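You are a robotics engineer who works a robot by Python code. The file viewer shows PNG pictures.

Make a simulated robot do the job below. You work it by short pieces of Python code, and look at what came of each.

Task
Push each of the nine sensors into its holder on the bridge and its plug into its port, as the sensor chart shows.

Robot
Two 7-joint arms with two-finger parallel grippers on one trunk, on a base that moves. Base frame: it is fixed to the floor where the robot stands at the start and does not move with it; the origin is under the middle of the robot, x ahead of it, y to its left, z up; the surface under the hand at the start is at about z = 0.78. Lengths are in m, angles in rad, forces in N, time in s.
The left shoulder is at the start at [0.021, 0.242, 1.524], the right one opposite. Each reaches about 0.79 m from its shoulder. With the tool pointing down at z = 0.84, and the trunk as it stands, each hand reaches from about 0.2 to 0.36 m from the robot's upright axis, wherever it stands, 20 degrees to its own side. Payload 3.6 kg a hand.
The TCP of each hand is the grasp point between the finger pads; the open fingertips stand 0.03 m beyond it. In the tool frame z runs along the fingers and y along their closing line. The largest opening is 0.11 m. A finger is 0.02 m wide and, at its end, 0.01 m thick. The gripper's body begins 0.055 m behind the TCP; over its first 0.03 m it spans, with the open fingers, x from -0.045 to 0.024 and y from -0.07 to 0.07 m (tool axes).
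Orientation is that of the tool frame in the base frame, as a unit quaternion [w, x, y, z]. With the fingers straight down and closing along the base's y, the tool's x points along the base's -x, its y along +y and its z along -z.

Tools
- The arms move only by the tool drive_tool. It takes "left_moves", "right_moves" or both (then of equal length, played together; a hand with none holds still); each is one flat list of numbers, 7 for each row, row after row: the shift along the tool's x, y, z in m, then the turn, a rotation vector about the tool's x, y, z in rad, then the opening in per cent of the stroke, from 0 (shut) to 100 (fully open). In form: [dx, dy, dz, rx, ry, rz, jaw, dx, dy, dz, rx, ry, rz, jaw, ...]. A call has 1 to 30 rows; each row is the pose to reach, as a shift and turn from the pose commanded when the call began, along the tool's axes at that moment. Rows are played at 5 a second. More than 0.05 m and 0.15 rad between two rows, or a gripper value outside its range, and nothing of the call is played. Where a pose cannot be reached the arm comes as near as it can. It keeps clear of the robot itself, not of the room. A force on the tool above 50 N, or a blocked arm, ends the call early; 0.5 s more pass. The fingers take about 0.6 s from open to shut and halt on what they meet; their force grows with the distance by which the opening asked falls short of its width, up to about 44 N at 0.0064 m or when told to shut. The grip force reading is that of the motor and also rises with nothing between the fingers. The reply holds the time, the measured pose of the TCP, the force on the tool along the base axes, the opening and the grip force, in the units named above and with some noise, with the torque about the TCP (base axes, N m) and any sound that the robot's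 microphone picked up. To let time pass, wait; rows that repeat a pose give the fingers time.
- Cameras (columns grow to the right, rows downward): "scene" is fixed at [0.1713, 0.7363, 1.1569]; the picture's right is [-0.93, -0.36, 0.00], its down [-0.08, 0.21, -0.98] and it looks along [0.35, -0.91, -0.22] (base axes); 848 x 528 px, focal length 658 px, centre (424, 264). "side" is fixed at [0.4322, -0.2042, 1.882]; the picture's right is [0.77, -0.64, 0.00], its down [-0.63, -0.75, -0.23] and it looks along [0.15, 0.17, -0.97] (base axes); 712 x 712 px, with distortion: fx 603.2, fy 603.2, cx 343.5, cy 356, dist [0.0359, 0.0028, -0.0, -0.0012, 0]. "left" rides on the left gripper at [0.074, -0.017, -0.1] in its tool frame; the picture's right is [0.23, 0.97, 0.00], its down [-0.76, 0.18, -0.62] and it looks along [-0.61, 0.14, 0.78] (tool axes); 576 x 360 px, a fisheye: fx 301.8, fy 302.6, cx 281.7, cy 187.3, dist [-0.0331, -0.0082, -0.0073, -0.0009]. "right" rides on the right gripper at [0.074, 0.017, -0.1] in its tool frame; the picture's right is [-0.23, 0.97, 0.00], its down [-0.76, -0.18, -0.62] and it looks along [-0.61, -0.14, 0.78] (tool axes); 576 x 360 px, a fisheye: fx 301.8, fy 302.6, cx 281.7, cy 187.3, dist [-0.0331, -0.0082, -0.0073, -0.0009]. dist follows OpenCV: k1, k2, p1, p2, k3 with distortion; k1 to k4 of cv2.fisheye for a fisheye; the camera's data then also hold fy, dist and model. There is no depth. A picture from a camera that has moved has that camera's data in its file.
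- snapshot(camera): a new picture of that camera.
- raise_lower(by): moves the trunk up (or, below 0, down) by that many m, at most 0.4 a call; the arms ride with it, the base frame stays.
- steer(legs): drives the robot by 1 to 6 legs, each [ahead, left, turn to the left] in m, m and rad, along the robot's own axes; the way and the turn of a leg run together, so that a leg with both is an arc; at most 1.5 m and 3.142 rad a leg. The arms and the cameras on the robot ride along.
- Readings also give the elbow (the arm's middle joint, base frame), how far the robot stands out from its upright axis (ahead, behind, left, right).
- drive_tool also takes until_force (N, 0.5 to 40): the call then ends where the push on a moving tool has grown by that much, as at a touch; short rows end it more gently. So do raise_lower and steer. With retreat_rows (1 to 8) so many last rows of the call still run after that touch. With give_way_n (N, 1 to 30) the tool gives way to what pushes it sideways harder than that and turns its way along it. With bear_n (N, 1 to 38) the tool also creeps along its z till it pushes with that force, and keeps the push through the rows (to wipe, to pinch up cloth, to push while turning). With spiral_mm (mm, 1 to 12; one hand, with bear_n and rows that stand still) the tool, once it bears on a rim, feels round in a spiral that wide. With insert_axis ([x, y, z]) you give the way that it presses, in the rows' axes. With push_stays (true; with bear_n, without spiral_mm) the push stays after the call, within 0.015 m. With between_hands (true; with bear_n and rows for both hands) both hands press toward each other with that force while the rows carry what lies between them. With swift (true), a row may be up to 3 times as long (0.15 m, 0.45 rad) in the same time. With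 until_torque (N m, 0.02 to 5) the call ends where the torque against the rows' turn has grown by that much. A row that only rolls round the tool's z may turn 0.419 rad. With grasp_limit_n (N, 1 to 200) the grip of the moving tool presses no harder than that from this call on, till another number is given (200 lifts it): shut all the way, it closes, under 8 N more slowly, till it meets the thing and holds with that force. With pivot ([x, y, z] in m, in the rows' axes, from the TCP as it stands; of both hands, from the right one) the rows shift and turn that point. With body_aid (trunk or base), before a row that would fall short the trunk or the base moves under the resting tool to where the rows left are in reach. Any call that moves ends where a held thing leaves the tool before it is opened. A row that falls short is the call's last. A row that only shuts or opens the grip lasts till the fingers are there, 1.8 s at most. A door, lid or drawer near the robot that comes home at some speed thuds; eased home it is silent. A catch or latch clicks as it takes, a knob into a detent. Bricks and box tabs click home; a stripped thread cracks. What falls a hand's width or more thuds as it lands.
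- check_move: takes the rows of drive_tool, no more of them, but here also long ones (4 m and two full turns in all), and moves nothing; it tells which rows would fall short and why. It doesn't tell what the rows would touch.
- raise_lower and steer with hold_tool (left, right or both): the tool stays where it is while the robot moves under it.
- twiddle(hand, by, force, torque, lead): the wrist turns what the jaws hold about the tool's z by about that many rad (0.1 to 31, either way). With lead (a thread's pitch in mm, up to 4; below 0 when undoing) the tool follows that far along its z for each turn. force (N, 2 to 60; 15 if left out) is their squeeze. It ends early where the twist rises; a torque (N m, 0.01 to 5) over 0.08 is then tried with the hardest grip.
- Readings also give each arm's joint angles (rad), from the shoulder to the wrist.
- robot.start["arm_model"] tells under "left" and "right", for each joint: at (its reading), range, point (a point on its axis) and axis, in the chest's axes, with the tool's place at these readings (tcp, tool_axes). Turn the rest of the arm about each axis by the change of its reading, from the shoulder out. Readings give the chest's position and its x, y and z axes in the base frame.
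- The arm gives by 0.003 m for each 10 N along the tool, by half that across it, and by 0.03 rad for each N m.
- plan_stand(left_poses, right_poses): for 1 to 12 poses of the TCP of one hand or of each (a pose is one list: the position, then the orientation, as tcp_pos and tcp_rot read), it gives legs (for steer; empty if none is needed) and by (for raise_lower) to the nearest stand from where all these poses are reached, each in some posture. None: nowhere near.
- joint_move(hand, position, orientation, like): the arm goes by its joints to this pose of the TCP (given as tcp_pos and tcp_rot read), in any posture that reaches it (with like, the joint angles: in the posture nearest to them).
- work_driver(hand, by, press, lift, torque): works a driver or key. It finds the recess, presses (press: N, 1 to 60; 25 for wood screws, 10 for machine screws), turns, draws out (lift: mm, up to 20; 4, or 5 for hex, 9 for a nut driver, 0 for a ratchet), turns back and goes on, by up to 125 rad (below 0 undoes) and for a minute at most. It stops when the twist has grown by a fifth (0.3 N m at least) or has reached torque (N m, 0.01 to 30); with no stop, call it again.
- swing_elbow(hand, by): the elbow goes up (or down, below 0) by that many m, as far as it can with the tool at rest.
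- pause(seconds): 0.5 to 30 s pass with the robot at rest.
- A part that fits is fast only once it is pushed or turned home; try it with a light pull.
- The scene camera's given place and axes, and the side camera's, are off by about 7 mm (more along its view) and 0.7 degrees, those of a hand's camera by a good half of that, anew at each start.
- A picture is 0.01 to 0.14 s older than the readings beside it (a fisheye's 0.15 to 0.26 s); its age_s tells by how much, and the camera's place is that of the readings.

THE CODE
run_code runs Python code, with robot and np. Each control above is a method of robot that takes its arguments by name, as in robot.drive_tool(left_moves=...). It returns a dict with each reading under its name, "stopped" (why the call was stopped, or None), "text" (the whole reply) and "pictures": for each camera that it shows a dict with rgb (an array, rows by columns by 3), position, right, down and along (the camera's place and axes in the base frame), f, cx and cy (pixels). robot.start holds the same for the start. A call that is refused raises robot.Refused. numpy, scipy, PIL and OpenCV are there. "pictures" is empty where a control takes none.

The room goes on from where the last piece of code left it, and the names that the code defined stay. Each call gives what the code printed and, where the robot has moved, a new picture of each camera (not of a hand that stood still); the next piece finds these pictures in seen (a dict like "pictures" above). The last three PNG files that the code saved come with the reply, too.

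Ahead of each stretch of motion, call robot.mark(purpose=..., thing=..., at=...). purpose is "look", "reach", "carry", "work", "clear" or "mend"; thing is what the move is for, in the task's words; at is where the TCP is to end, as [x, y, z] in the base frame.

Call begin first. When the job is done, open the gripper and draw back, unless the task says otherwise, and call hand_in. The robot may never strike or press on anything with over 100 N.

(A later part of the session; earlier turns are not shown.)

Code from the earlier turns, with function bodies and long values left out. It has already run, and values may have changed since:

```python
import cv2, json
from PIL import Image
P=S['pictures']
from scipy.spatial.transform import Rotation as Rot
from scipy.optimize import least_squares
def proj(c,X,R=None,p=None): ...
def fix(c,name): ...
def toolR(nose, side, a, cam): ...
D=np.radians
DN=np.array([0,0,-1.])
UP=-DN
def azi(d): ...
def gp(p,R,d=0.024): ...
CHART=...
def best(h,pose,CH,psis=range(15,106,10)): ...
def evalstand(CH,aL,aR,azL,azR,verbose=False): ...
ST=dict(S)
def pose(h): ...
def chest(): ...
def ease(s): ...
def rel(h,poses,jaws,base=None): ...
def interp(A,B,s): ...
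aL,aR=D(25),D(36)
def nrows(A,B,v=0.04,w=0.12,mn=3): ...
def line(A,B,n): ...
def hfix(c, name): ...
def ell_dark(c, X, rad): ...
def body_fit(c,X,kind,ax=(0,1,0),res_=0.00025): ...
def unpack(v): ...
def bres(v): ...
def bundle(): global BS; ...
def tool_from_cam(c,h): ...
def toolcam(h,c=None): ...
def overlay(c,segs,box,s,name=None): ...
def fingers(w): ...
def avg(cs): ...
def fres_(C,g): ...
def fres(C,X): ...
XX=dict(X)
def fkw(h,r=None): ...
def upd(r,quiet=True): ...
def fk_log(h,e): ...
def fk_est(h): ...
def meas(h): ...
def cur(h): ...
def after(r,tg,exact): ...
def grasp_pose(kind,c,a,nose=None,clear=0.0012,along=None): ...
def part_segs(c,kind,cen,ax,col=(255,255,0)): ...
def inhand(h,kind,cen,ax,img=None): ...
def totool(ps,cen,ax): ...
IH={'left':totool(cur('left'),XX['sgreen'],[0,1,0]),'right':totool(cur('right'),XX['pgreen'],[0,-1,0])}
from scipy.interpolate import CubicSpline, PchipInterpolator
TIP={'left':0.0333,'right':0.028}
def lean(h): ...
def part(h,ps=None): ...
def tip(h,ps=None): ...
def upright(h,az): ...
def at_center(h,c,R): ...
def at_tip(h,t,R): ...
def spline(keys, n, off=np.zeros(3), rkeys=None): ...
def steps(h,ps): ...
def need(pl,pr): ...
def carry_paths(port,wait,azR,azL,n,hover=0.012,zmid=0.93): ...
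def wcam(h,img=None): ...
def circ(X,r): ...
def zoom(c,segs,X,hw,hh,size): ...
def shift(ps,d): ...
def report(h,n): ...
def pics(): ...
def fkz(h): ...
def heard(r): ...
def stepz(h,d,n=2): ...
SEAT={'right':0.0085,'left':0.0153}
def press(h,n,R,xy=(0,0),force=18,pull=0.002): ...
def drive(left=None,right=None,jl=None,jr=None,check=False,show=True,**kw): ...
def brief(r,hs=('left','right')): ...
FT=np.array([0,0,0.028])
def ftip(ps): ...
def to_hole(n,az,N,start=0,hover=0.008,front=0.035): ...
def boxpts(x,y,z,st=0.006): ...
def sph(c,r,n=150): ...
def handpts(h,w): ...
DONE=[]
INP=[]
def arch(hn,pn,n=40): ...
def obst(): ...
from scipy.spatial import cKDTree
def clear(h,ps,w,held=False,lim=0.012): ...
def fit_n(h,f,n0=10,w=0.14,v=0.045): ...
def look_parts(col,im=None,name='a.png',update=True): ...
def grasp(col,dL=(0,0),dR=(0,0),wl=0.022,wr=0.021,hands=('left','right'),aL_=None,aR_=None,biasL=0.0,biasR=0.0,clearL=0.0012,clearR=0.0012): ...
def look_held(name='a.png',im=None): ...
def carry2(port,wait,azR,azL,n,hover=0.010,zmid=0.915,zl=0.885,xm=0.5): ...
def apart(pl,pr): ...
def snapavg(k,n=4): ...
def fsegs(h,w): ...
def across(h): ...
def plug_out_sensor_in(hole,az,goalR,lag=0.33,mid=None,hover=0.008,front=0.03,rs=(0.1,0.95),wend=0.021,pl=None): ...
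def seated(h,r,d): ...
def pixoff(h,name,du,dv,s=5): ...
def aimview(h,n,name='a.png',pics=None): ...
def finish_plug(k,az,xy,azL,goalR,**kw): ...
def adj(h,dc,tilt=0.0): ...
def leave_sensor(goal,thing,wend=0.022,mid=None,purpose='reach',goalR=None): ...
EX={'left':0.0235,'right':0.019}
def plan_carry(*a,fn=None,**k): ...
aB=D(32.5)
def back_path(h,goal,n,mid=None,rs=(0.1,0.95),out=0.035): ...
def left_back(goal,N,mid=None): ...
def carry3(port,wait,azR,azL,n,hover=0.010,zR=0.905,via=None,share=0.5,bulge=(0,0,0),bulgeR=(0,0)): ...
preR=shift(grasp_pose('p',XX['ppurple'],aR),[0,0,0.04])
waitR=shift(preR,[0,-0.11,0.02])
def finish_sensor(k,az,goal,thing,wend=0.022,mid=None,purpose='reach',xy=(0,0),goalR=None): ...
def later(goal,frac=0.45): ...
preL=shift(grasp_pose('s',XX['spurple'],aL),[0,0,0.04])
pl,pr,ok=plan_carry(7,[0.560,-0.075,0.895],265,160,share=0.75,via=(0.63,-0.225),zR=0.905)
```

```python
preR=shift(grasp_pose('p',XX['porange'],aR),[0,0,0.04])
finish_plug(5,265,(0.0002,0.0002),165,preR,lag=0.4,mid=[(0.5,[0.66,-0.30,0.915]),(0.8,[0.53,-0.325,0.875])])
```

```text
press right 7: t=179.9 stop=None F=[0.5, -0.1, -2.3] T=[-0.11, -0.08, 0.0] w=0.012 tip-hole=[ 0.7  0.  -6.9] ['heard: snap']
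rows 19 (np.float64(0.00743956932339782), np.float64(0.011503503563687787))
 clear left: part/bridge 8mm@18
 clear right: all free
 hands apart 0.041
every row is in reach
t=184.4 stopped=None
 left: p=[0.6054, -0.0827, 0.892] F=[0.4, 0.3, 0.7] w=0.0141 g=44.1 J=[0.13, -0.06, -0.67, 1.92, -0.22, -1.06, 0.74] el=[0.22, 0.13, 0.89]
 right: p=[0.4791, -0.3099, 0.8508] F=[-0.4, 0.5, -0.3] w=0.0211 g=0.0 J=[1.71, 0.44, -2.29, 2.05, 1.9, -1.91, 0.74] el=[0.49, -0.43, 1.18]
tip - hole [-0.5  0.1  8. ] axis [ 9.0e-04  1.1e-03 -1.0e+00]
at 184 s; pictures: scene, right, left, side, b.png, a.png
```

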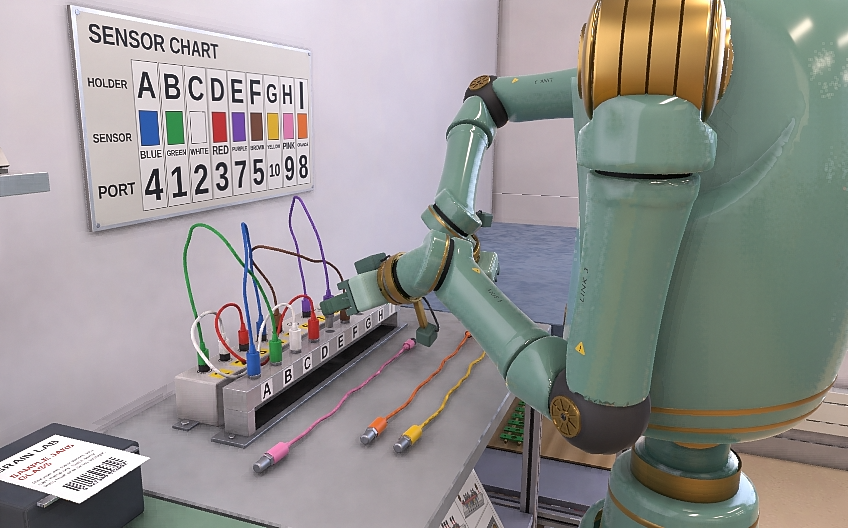

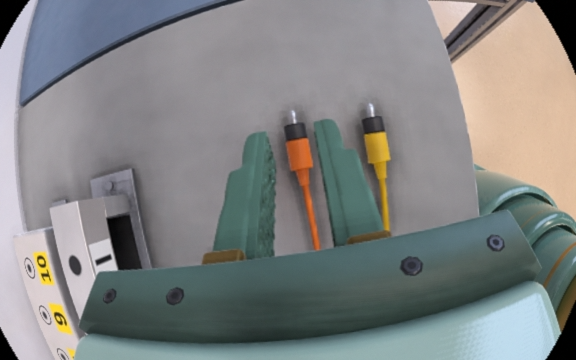

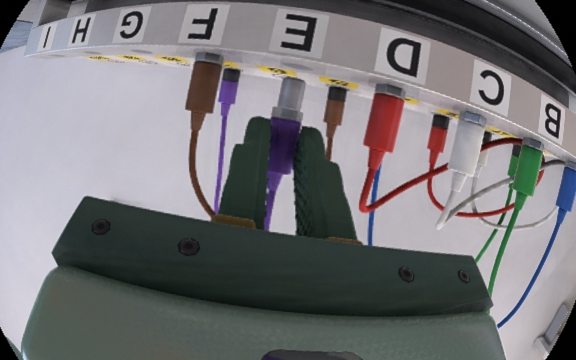

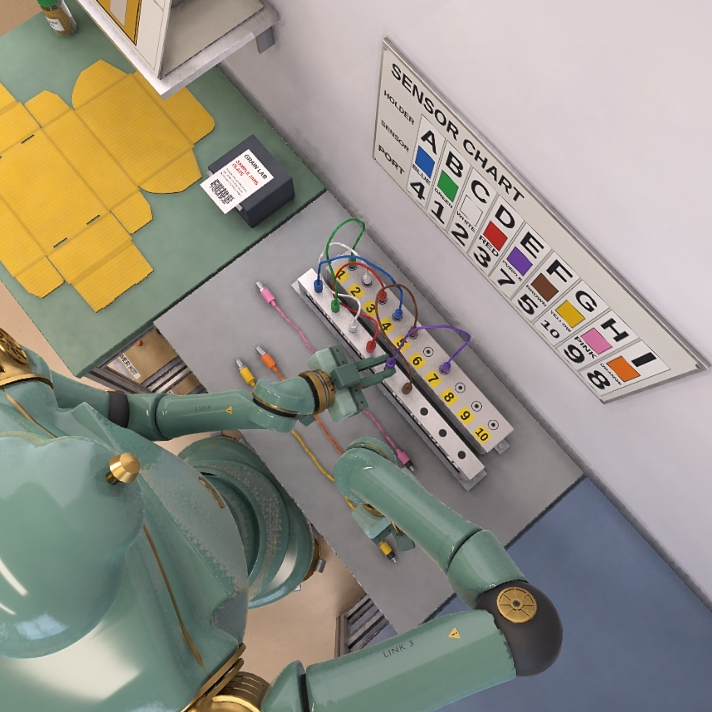

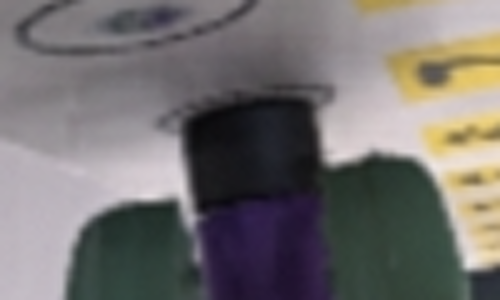

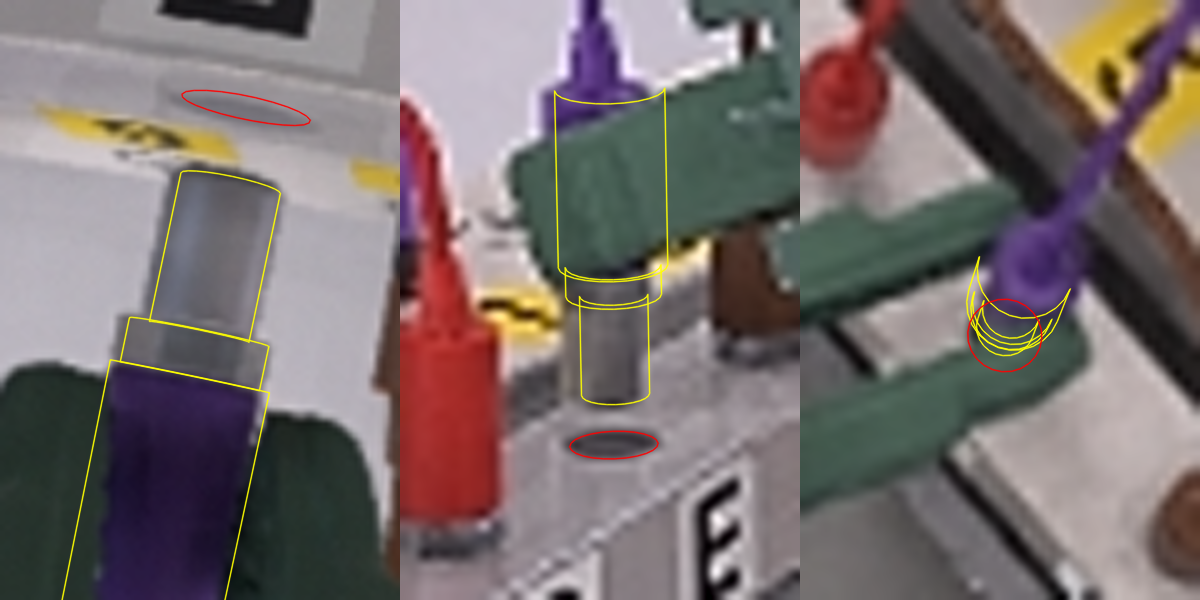

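```python
adj('left',0.0012,-0.008)
preL=shift(grasp_pose('s',XX['sorange'],aL),[0,0,0.04])
if finish_sensor(5,165,preL,'orange sensor',xy=(0,-0.0002)): look_parts('orange')
```

```text
press left E: t=187.3 stop=None F=[-2.6, 1.1, -1.1] T=[0.03, 0.06, -0.02] w=0.0141 tip-hole=[ -1.2   0.1 -14.3] ['heard: snap']
 clear left: fingers/sens purple 4mm@0, fingers/bridge 10mm@0, fingers/arch purple 12mm@1
 hands apart 0.041
every row is in reach
t=194.1 stopped=None
 left: p=[0.4809, 0.0598, 0.8543] F=[-0.5, 0.5, -0.7] w=0.022 g=0.0 J=[1.38, 0.38, -1.82, 1.96, 1.98, -2.24, 0.89] el=[0.48, 0.26, 1.1]
left seen - expected [-1.2 -0.1  0. ] area 405
right seen - expected [ 0.4 -0.4  0. ] area 249
at 194 s; pictures: scene, left, side, b.png, a.png
```

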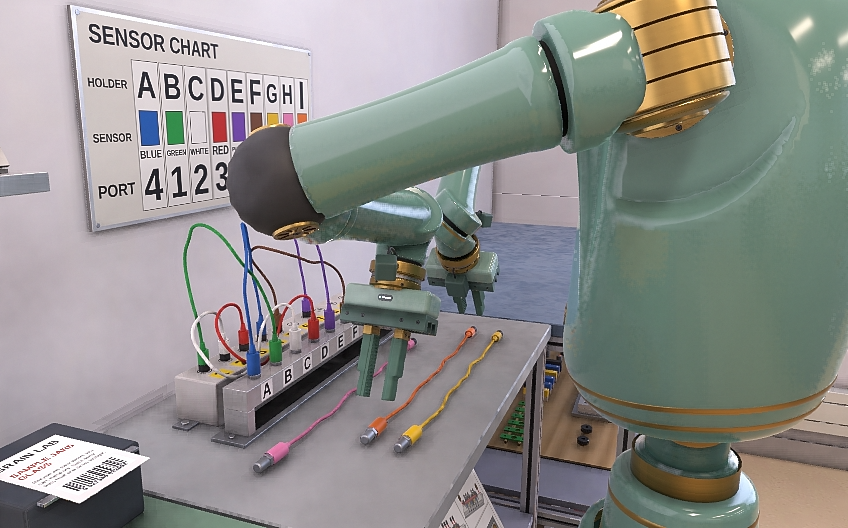

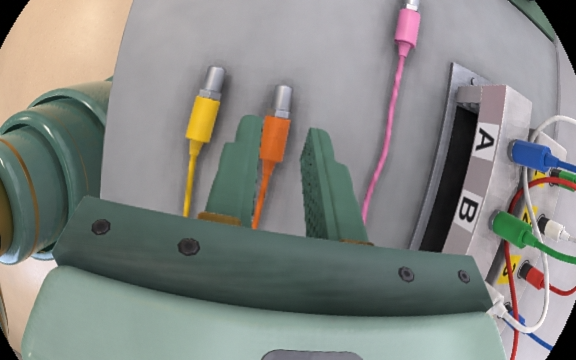

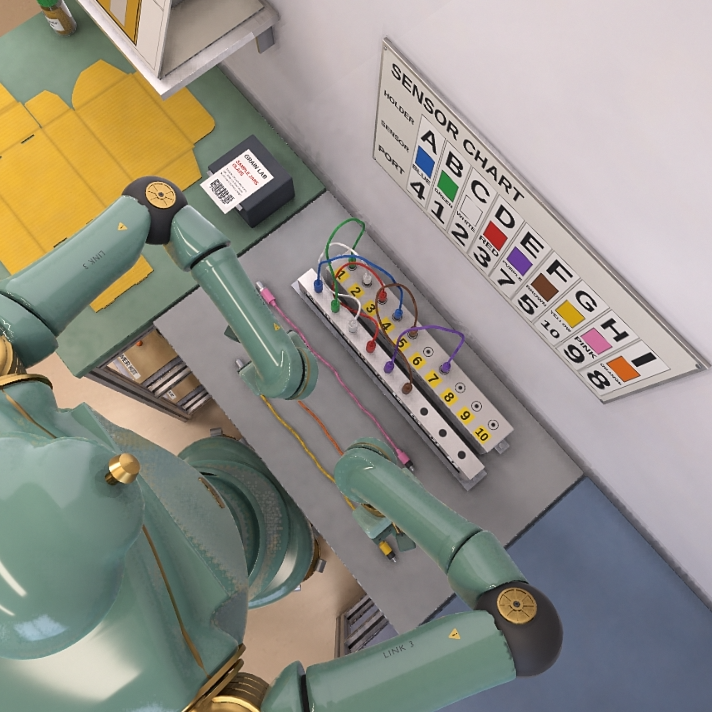

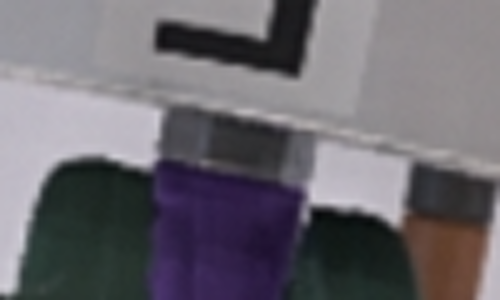

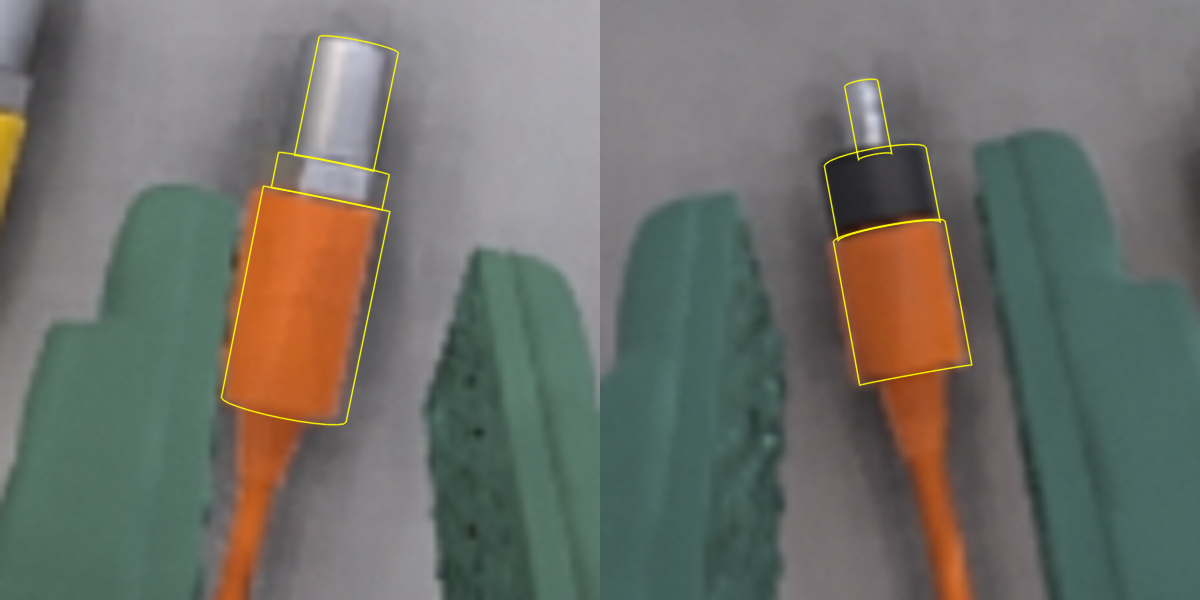

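```python
CHn=chest()
for dy,dz in((0,0),(-0.06,0),(0,-0.04),(-0.06,-0.03)):
    CHx=(CHn[0]+[-dz*0.28,dy,dz],CHn[1]); s=f'dy {dy} dz {dz}: '
    for nm,h,ps in [(f'I{az}','left',gp(XX['I']+[0,0,.02],toolR(DN,azi(az),aL,1),0.026)) for az in(140,150,160)]+[(f'H{az}','left',gp(XX['H']+[0,0,.02],toolR(DN,azi(az),aL,1),0.026)) for az in(160,)]+[(f'{n}/{az}','right',gp(XX[n]+[0,0,.02],toolR(DN,azi(az),aR,1),0.03)) for n,az in((8,265),(9,272),(10,272))]+[('Rpink','right',grasp_pose('p',XX['ppink'],aB)),('Lyel','left',grasp_pose('s',XX['syellow'],aL))]:
        b=best(h,ps,CHx); s+=f'{nm} {b[0]:.2f}@{b[1]}  '
    print(s)
INP[:]=['orange']
r=grasp('orange',(-0.0012,-0.0001),(0.0004,-0.0004),wl=0.023,clearR=0.0006,clearL=0.001)
look_held('b.png')
adj('right',0.0012); adj('left',0.0012)
pl,pr,ok=plan_carry(8,[0.555,-0.215,0.895],265,150,share=1.0,via=(0.635,-0.30),zR=0.905)
```

```text
dy 0 dz 0: I140 0.35@65  I150 0.26@55  I160 0.16@55  H160 0.33@55  8/265 0.62@25  9/272 0.39@15  10/272 0.29@15  Rpink 0.65@95  Lyel 0.51@85  
dy -0.06 dz 0: I140 0.54@65  I150 0.46@55  I160 0.37@55  H160 0.52@55  8/265 0.65@35  9/272 0.47@15  10/272 0.42@15  Rpink 0.49@85  Lyel 0.40@85  
dy 0 dz -0.04: I140 0.37@65  I150 0.28@55  I160 0.18@55  H160 0.34@55  8/265 0.80@35  9/272 0.61@15  10/272 0.53@15  Rpink 0.60@95  Lyel 0.39@85  
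dy -0.06 dz -0.03: I140 0.56@65  I150 0.47@65  I160 0.38@55  H160 0.53@65  8/265 0.78@45  9/272 0.63@25  10/272 0.59@15  Rpink 0.50@95  Lyel 0.31@85  
t=196.0 stopped=None
 left: p=[0.4813, 0.0598, 0.8153] F=[-0.5, -0.9, 0.7] w=0.0141 g=44.6 J=[1.28, 0.37, -1.82, 1.87, 1.85, -2.2, 0.82] el=[0.47, 0.26, 1.07]
 right: p=[0.4823, -0.31, 0.813] F=[1.0, 0.5, 0.6] w=0.0125 g=44.1 J=[1.56, 0.45, -2.24, 1.94, 1.81, -1.93, 0.72] el=[0.48, -0.43, 1.14]
rows 28 cable need [0.35] 0.348
 pitch:chord 2:0.99 13:0.96 27:0.93 42:0.87 57:0.80 68:0.72 79:0.63 86:0.56 89:0.53 90:0.48 90:0.45 90:0.44 90:0.44 90:0.44
 clear left: all free
 clear right: part/box 10mm@25, part/table 11mm@0
 hands apart 0.063
every row is in reach
at 196 s; pictures: scene, right, left, side, b.png
```

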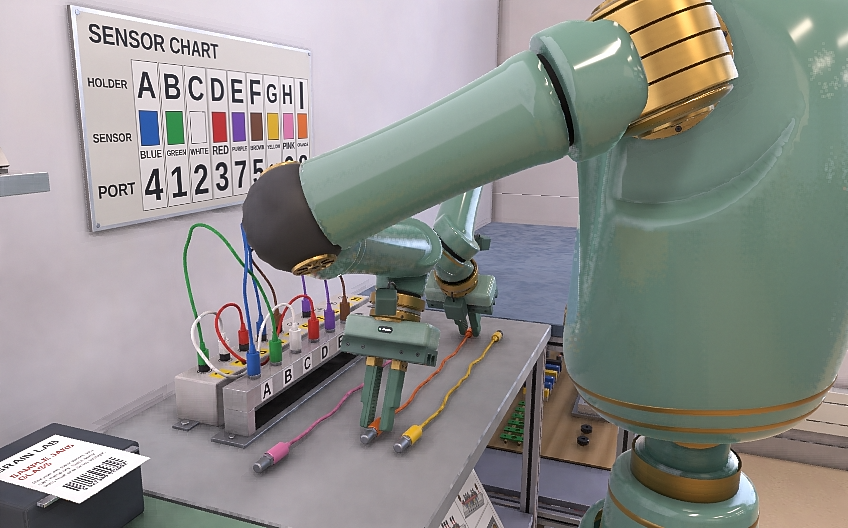

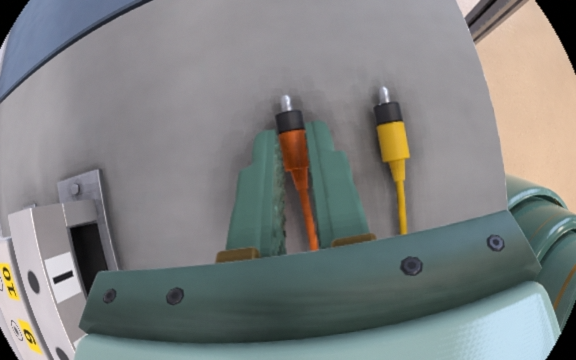

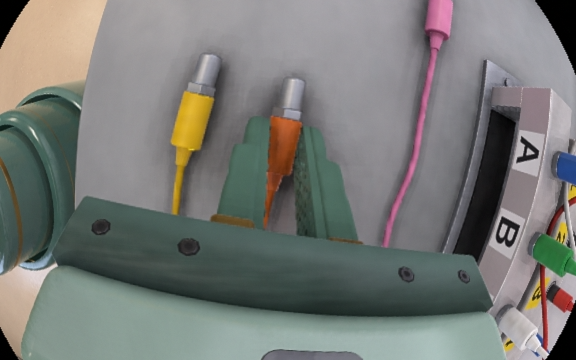

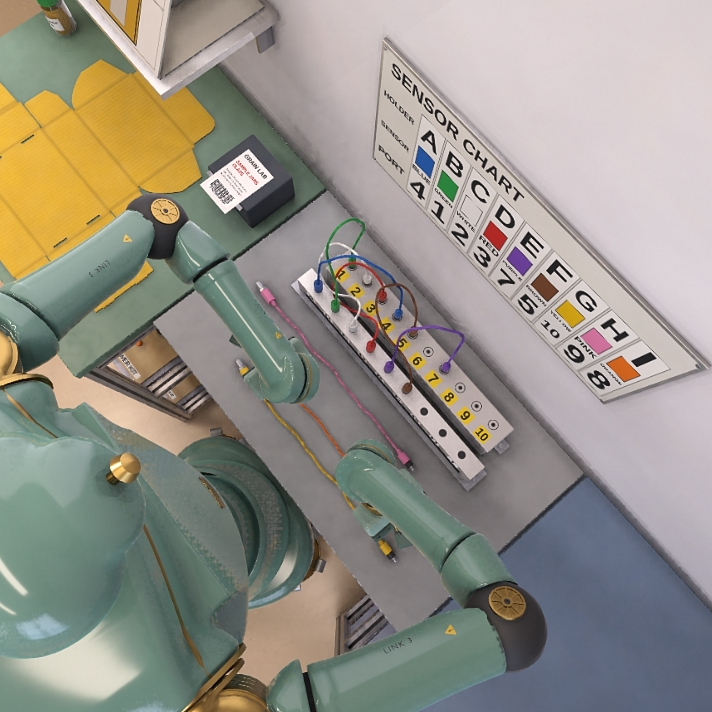

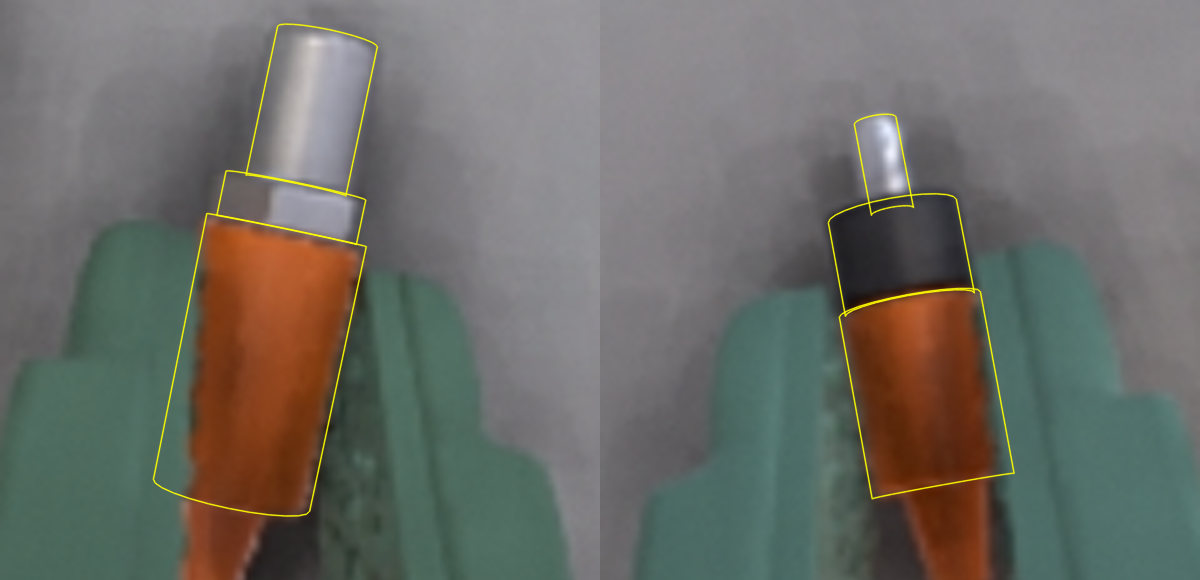

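```python
robot.mark(purpose='carry',thing='orange plug to port 8',at=list(pr[-1][0]))
r=drive(pl,pr); aimview('right',8,pics=pics())
```

```text
t=202.6 stopped=None
 left: p=[0.533, -0.2023, 0.9038] F=[-0.3, 0.2, 0.5] w=0.0141 g=44.4 J=[0.24, -0.07, -1.02, 1.87, -0.19, -1.16, 0.89] el=[0.24, 0.12, 0.89]
 right: p=[0.7042, -0.221, 0.8876] F=[0.3, -0.4, 0.0] w=0.0125 g=43.8 J=[1.19, 0.64, -1.33, 1.13, 2.51, -1.15, -1.12] el=[0.43, -0.48, 1.08]
tip - hole [-0.4 -0.   9.8] axis [ 1.1e-03  1.0e-04 -1.0e+00]
at 203 s; pictures: scene, right, left, side, a.png
```

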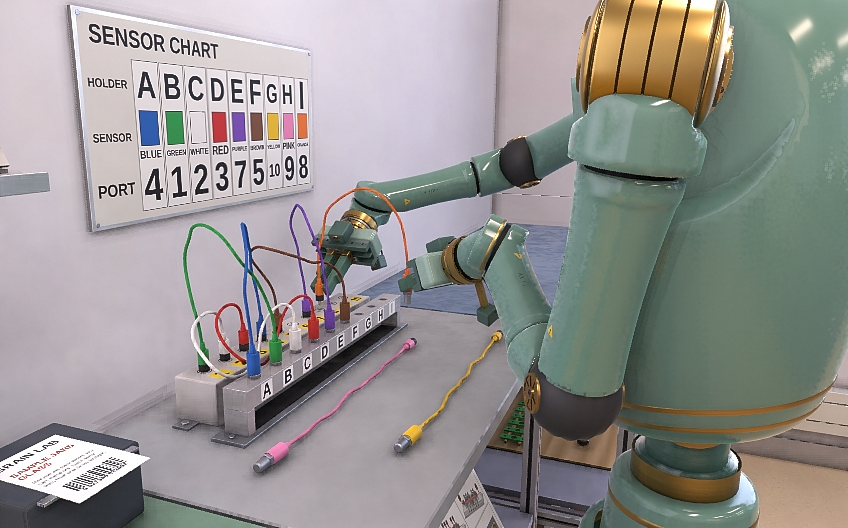

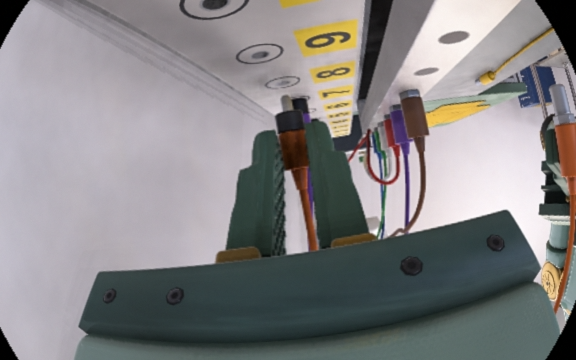

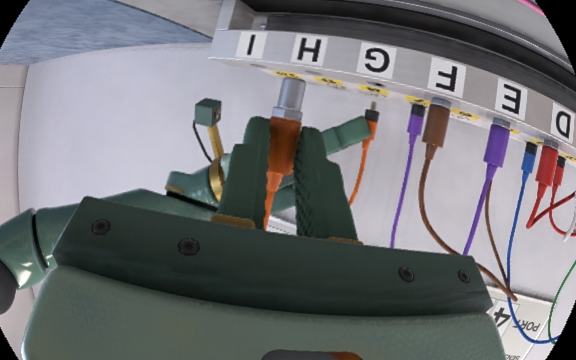

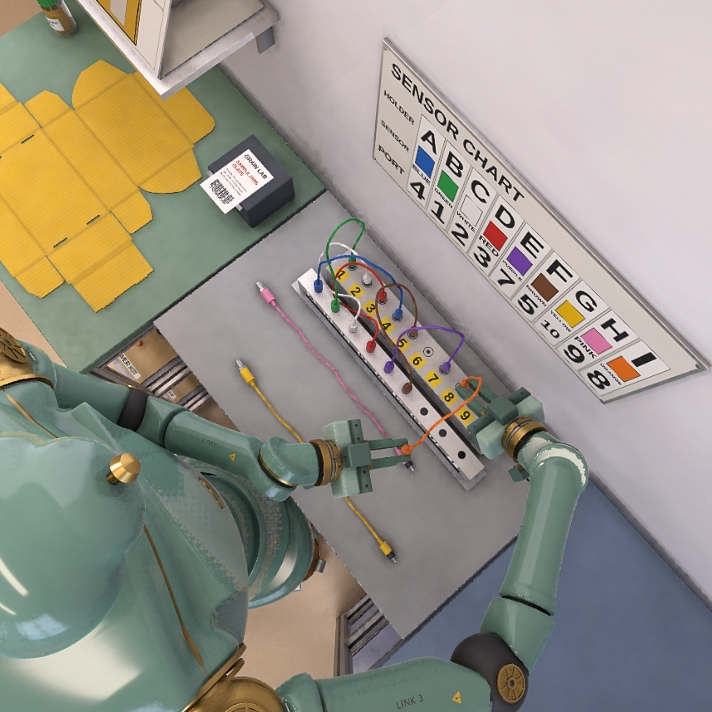

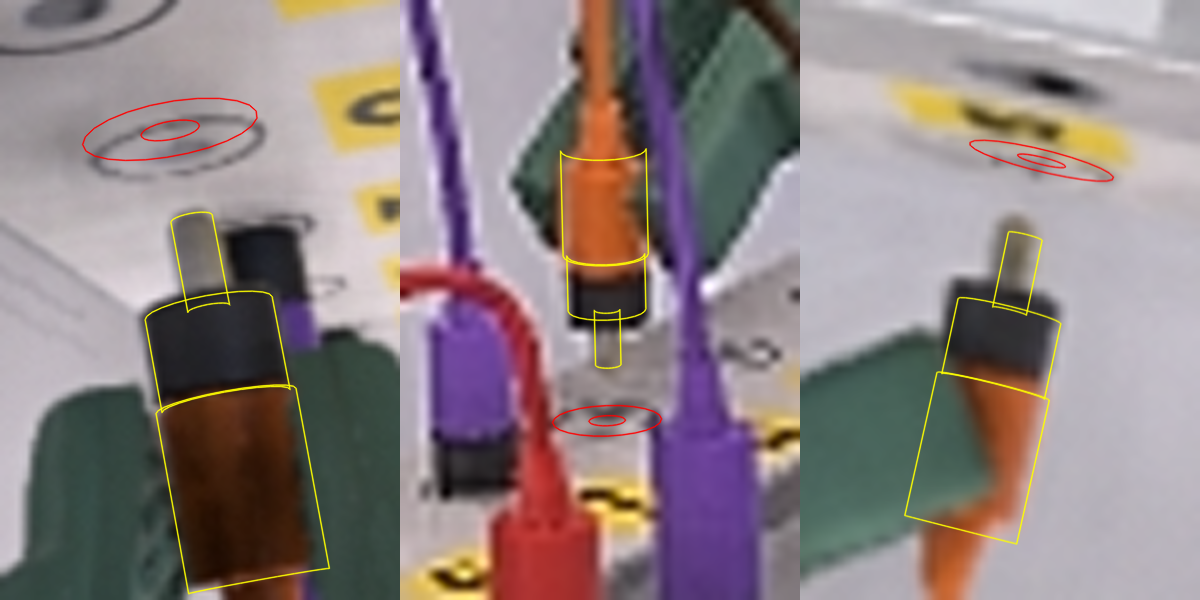

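```python
waitR=shift(grasp_pose('p',np.array([0.53,-0.45,XX['ppink'][2]]),D(33.5)),[0,0,0.06])
finish_plug(6,265,(0.0,0.0),150,waitR,lag=0.42,mid=[(0.5,[0.675,-0.37,0.905]),(0.8,[0.58,-0.44,0.875])])
```

```text
press right 8: t=205.4 stop=None F=[-1.5, 0.8, -4.0] T=[-0.04, 0.0, 0.01] w=0.0125 tip-hole=[-1.4  0.8 -7.5] ['heard: snap']
rows 19 (np.float64(0.014598438090215788), np.float64(0.0003994923879165319))
 clear left: part/bridge 8mm@18
 clear right: all free
 hands apart 0.034
every row is in reach
t=209.9 stopped=None
 left: p=[0.6091, -0.2694, 0.8921] F=[0.0, 0.3, -0.2] w=0.0141 g=43.9 J=[0.65, -0.19, -1.18, 1.4, -0.12, -1.09, 1.22] el=[0.35, 0.09, 0.95]
 right: p=[0.5298, -0.4381, 0.875] F=[-0.4, -0.3, -1.0] w=0.0214 g=0.1 J=[1.65, 0.94, -2.08, 2.0, 1.71, -2.0, 0.29] el=[0.4, -0.55, 1.17]
tip - hole [ 0.  -0.2  7.9] axis [ 4.0e-04 -1.5e-03 -1.0e+00]
at 210 s; pictures: scene, right, left, side, b.png, a.png
```

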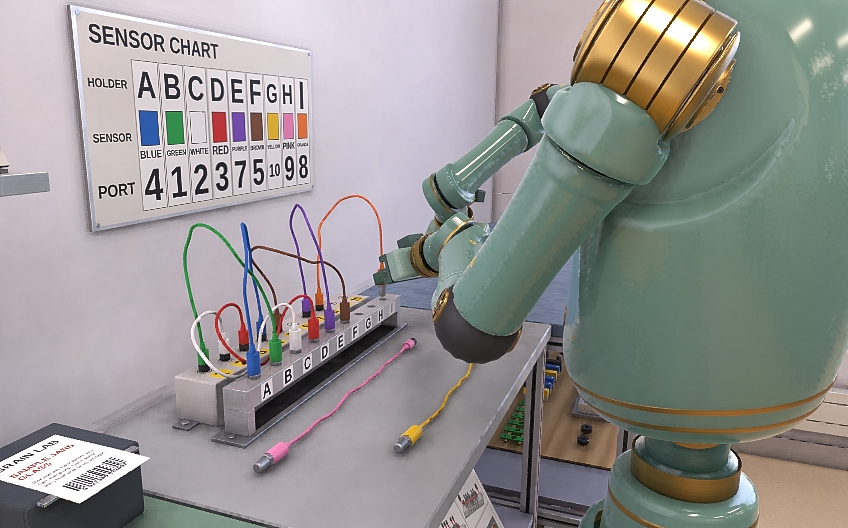

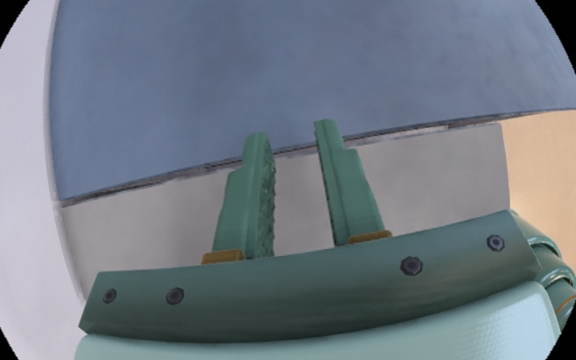

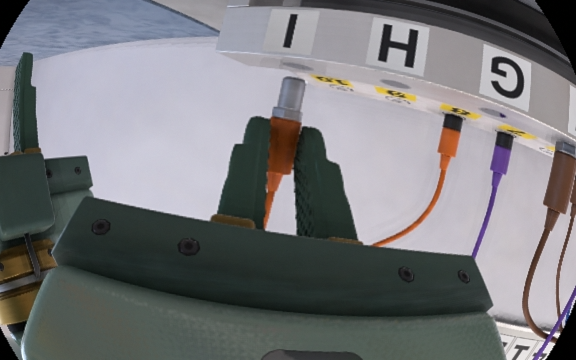

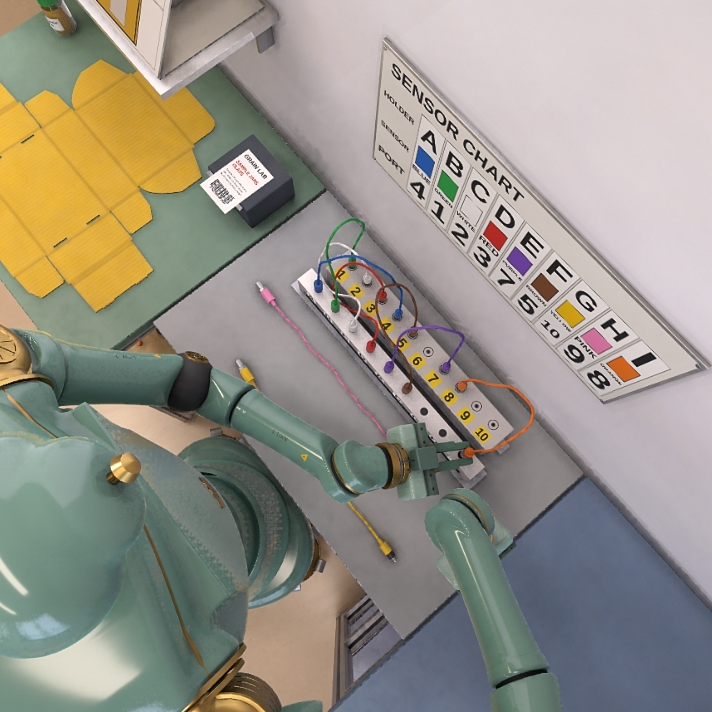

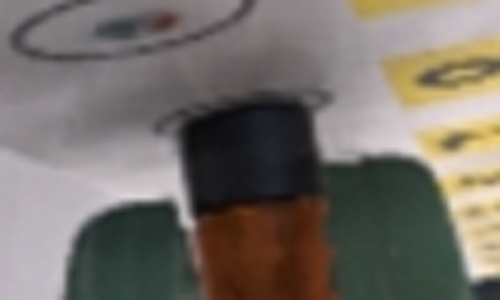

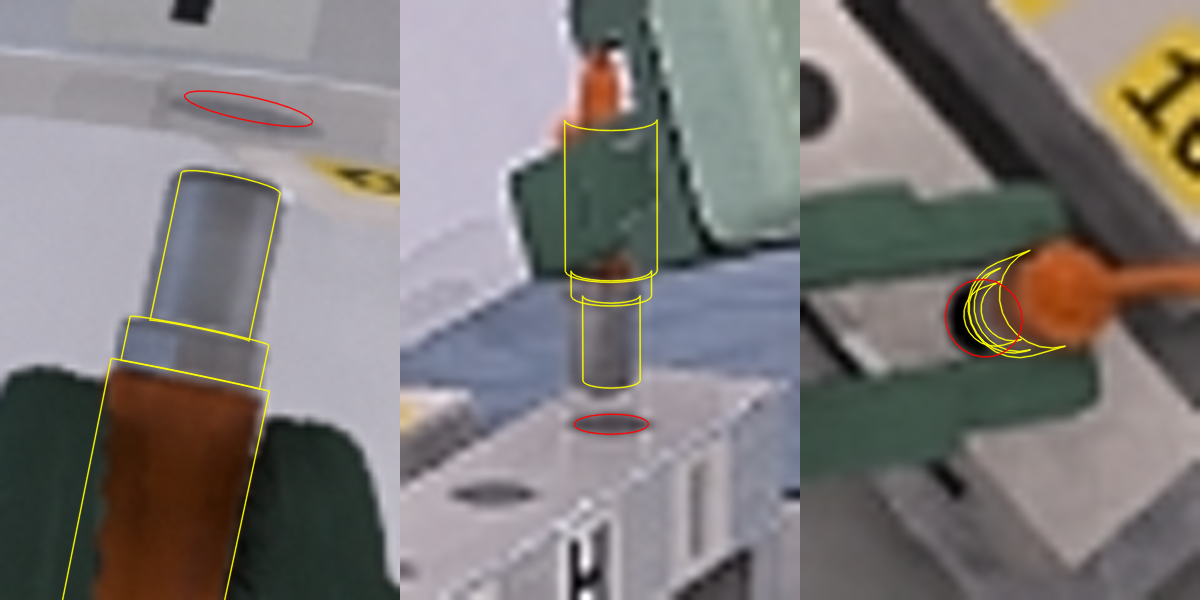

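```python
def trace(col,a,b,im=None,K=7,boxes=None):
    im=im or {k:robot.snapshot(camera=k)['pictures'][k] for k in('scene','side')}
    rng={'orange':((3,16),140,110),'pink':((158,176),60,130),'yellow':((17,30),130,130)}[col]
    pts={}
    for k in im:
        hsv=cv2.cvtColor(im[k]['rgb'],cv2.COLOR_RGB2HSV); m=(hsv[...,0]>=rng[0][0])&(hsv[...,0]<=rng[0][1])&(hsv[...,1]>rng[1])&(hsv[...,2]>rng[2])
        x0,y0,x1,y1=boxes[k]; mm=np.zeros_like(m); mm[y0:y1,x0:x1]=True; ys,xs=np.nonzero(m&mm); pts[k]=np.c_[xs,ys].astype(float)
    cs={k:fix(im[k],k) for k in im}; tr={k:cKDTree(pts[k]) for k in im}
    t=np.linspace(0,np.pi,K+2)[1:-1]; c0=a+(b-a)*((1-np.cos(t))/2)[:,None]+np.outer(0.15*np.sin(t)**0.8,UP)
    def curve(v): return CubicSpline(np.linspace(0,1,K+2),np.vstack([a,v.reshape(-1,3),b]))(np.linspace(0,1,120))
    def f(v):
        C_=curve(v); r=[]
        for k in im:
            uv=proj(cs[k],C_); r+=list(tr[k].query(uv)[0]*0.6)+list(cKDTree(uv).query(pts[k])[0]*0.5)
        seg=np.linalg.norm(np.diff(C_,axis=0),axis=1); r+=list((seg-0.35/119)*1500)
        return np.array(r)
    s=least_squares(f,c0.ravel(),loss='soft_l1',x_scale=0.01,diff_step=1e-3); C_=curve(s.x)
    Image.fromarray(np.hstack([zoom(cs[k],[(C_,(0,255,255))],C_.mean(0),80,80,480) for k in im])).save('a.png')
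    print(C_[::12].round(3)); return C_
cL,aLx=part('left')
Cor=trace('orange',XX[8]+[0,0,0.038],cL-aLx*0.0235,boxes={'scene':(305,180,400,295),'side':(455,365,545,460)})
```

```text
[[ 0.708 -0.195  0.876]
 [ 0.71  -0.199  0.915]
 [ 0.716 -0.216  0.949]
 [ 0.73  -0.246  0.973]
 [ 0.725 -0.282  0.998]
 [ 0.702 -0.301  1.018]
 [ 0.723 -0.29   1.003]
 [ 0.712 -0.294  1.012]
 [ 0.673 -0.3    1.014]
 [ 0.642 -0.293  0.974]]
at 210 s; pictures: a.png
```

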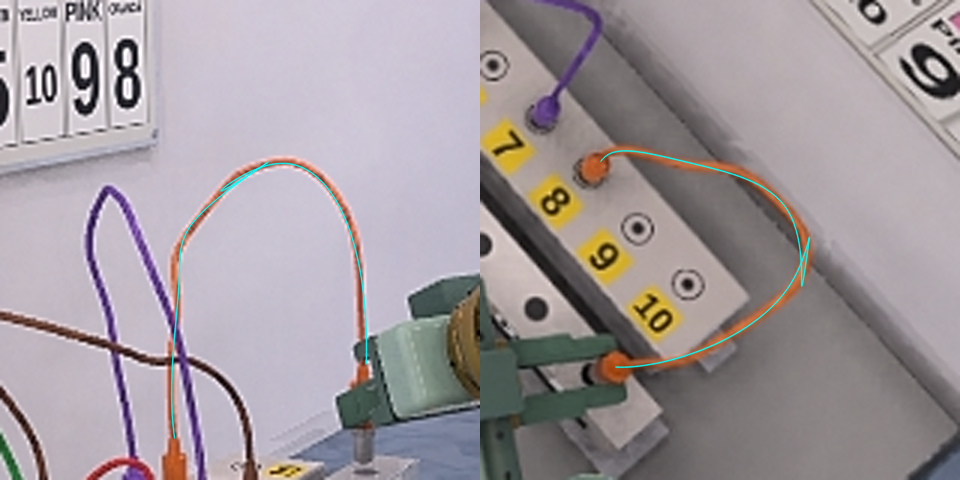

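```python
# pink shifted a little when the brown sensor was picked beside it: re-measure from the top camera
sd=fix(robot.snapshot(camera='side')['pictures']['side'],'side'); sd0=fix(P['side'],'side')
o=body_fit(sd,XX['spink']+[-0.004,0.002,0],'s'); o0=body_fit(sd0,XX['spink'],'s'); print((o[3]-o0[3])*1000,o[1],o0[1])
XX['spink']=XX['spink']+(o[3]-o0[3])
adj('left',0.0008)
aP=D(34)
preL=shift(grasp_pose('s',XX['spink'],aL),[0,0,0.04]); preR=shift(grasp_pose('p',XX['ppink']+[0.001,0,0],aP),[0,0,0.04])
def right_in(goal,frac,mid):
    def f(n):
        k=int(n*frac); A=cur('right')
        return [A]*k+spline([(0,ftip(A)),(0.6,np.array(mid,float)),(1,ftip(goal))],n-k,FT,[(0,A[1]),(1,goal[1])])
    return f
if finish_sensor(6,150,preL,'pink sensor and its plug',mid=[(0.45,[0.535,-0.11,0.875]),(0.8,[0.53,0.12,0.86])],goalR=right_in(preR,0.45,[0.535,-0.31,0.845])): look_parts('pink')
```

```text
[-4.73366143  2.20424443  0.        ] 453.87499999999994 474.68749999999994
press left I: t=213.2 stop=None F=[-1.5, -0.7, -2.2] T=[-0.05, 0.13, -0.05] w=0.0141 tip-hole=[ -0.1   0.3 -16. ] ['heard: snap']
 clear left: fingers/sens orange 3mm@1, fingers/bridge 10mm@0, fingers/arch orange 11mm@1
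 clear right: all free
(np.float64(0.02197873224188806), np.float64(0.0008871017921356751))
 hands apart 0.042
every row is in reach
t=219.2 stopped=None
 left: p=[0.5574, 0.1612, 0.8532] F=[-0.1, 1.0, 0.1] w=0.0222 g=0.0 J=[1.12, 0.65, -1.41, 1.84, 1.85, -2.45, 0.52] el=[0.42, 0.34, 1.06]
 right: p=[0.5558, -0.213, 0.8542] F=[0.1, 0.1, 0.0] w=0.0214 g=0.1 J=[1.58, 0.22, -2.04, 1.62, 2.05, -2.06, 0.61] el=[0.5, -0.35, 1.15]
left seen - expected [ 2.3 -1.2  0. ] area 438
right seen - expected [3.9 2.2 0. ] area 248
at 219 s; pictures: scene, right, left, side, b.png, a.png
```

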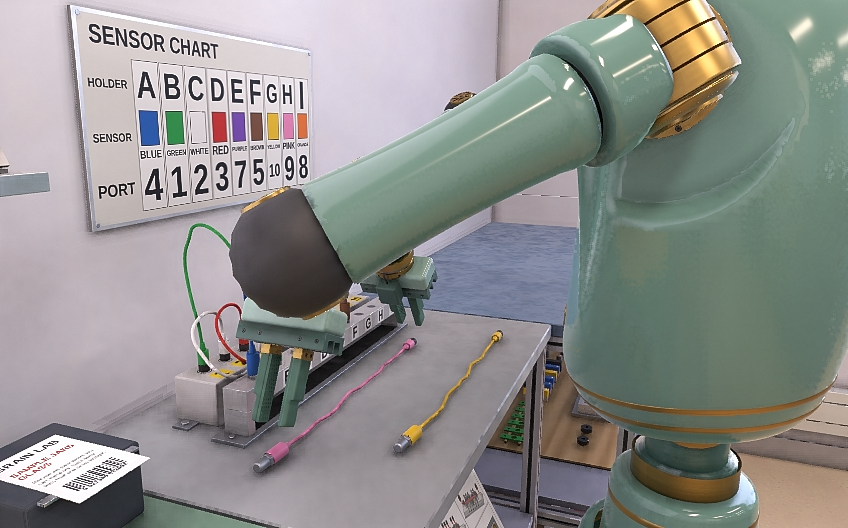

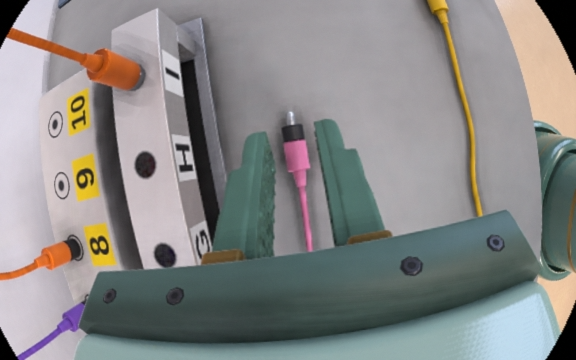

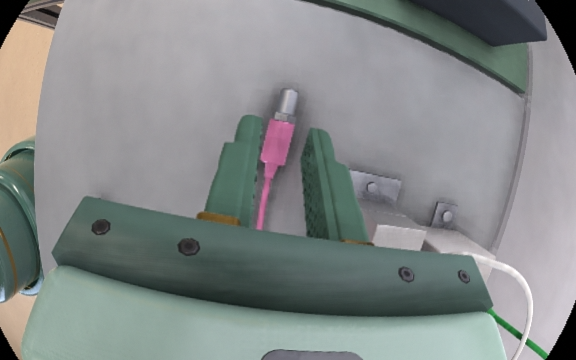

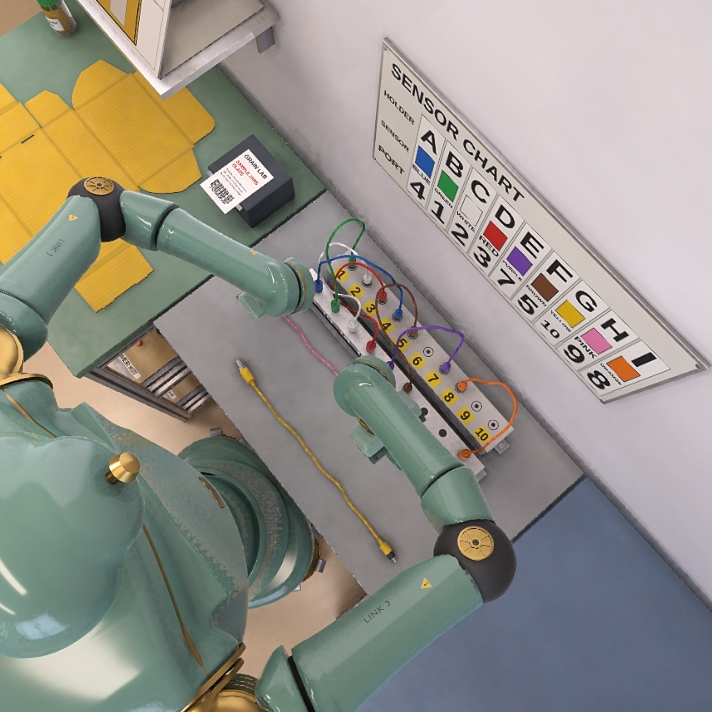

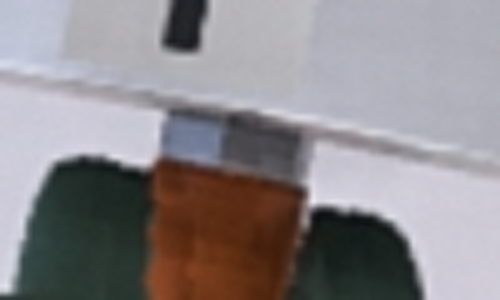

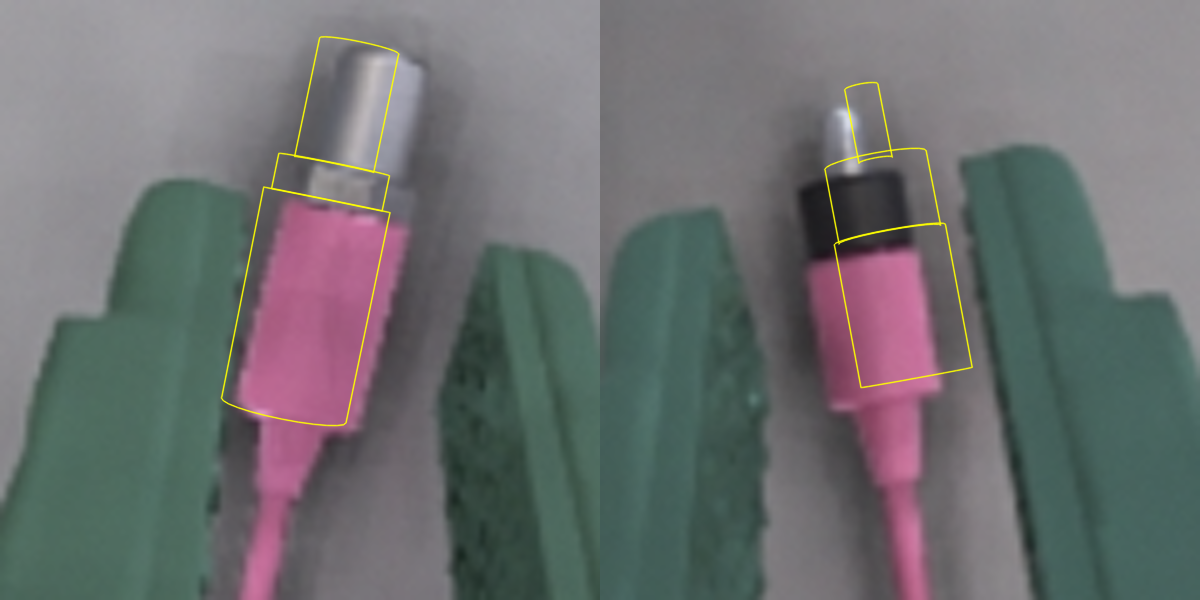

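```python
aP=D(33.5); INP[:]=['pink']
clear('left',[grasp_pose('s',XX['spink']+[0.0023,-0.0012,0],aL)],0.022); clear('right',[grasp_pose('p',XX['ppink']+[0.0039,0.0022,0],aP,clear=0.0006)],0.021)
import inspect
def carry4(port,wait,azR,azL,n,hover=0.010,zR=0.905,via=None,via4=None,share=0.5,bulge=(0,0,0),bulgeR=(0,0),zL=None,yL=0.6):
    g={h:cur(h) for h in IH}; end={'left':upright('left',azL),'right':upright('right',azR)}
    e0={h:part(h)[0]-EX[h]*part(h)[1] for h in IH}
    eR=XX[port]+[0,0,hover+TIP['right']+EX['right']]; eL=np.array(wait,float)+[0,0,EX['left']]
    u=e0['left']-e0['right']; u[2]=0; u/=np.linalg.norm(u); dx=np.array([1.,0,0])
    k1R=e0['right']+u*0.012*(1-share)*2+dx*bulgeR[0]; k1L=e0['left']-u*0.012*share*2+dx*bulge[0]
    k2R=e0['right']+u*0.04*(1-share)*2+dx*bulgeR[1]; k2L=e0['left']-u*0.04*share*2+dx*bulge[1]
    k1R[2]=0.823; k1L[2]=0.826; k2R[2]=0.87; k2L[2]=0.874
    k3R=np.array([via[0],via[1],zR+EX['right']]); k4R=np.array(via4,float)+[0,0,EX['right']]
    k3L=k2L+(eL-k2L)*[0.7,yL,0]+dx*bulge[2]; k3L[2]=(zL+EX['left']) if zL else eL[2]
    keys={'right':[(0,e0['right']),(0.16,k1R),(0.33,k2R),(0.6,k3R),(0.83,k4R),(1,eR)],'left':[(0,e0['left']),(0.16,k1L),(0.33,k2L),(0.6,k3L),(0.9,eL+[0,0.002,0.003]),(1,eL)]}
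    th=PchipInterpolator([0,0.02,0.16,0.33,0.6,1],[0,0.005,0.29,0.66,0.99,1]); yw=PchipInterpolator([0,0.25,0.85,1],[0,0,0.97,1])
    out={}
    for h in IH:
        R0=g[h][1]; a0=R0@IH[h][1]; w=np.cross(a0,DN); w=w/np.linalg.norm(w)*np.arccos(a0@DN)
        Rp=Rot.from_rotvec(w).as_matrix()@R0; y=Rot.from_matrix(end[h]@Rp.T).as_rotvec()
        f=PchipInterpolator([k[0] for k in keys[h]],np.array([k[1] for k in keys[h]])); off=IH[h][0]-EX[h]*IH[h][1]; ps=[]
        for v in np.linspace(0,1,n+1)[1:]:
            s=0.6*v+0.4*ease(v); R=(Rot.from_rotvec(y*yw(s))*Rot.from_rotvec(w*th(s))).as_matrix()@R0; ps.append((f(s)-R@off,R))
        out[h]=ps
    return out['left'],out['right']
r=grasp('pink',(0.0023,-0.0012),(0.0039,0.0022),wl=0.023,aR_=aP,clearR=0.0006,clearL=0.001)
look_held('b.png')
adj('right',0.0012); adj('left',0.0014)
pl,pr,ok=plan_carry(9,[0.555,-0.20,0.905],271,158,fn=carry4,share=1.5,via=(0.615,-0.335),via4=(0.705,-0.262,0.92),zR=0.925,zL=0.91,bulge=(-0.012,-0.025,-0.005),bulgeR=(-0.008,-0.014),yL=0.72)
```

```text
clear left: fingers/table 1mm@0, body/sens blue 7mm@0
 clear right: fingers/table 1mm@0, body/bridge 4mm@0, body/sens brown 8mm@0
t=221.1 stopped=None
 left: p=[0.5596, 0.1575, 0.813] F=[-0.7, 0.9, 1.2] w=0.014 g=44.0 J=[1.02, 0.6, -1.38, 1.74, 1.66, -2.35, 0.41] el=[0.41, 0.32, 1.03]
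 right: p=[0.5578, -0.2112, 0.8119] F=[0.3, -0.2, 0.5] w=0.0122 g=43.6 J=[1.48, 0.19, -2.04, 1.51, 1.94, -2.01, 0.55] el=[0.5, -0.35, 1.12]
rows 29 cable need [0.349] 0.347
 pitch:chord 3:0.98 14:0.96 28:0.92 43:0.86 57:0.78 69:0.71 81:0.66 88:0.62 89:0.57 90:0.51 90:0.49 90:0.46 90:0.46 90:0.46
 clear left: all free
 clear right: part/box 10mm@26, part/table 10mm@0
 hands apart 0.07
every row is in reach
at 221 s; pictures: scene, right, left, side, b.png
```

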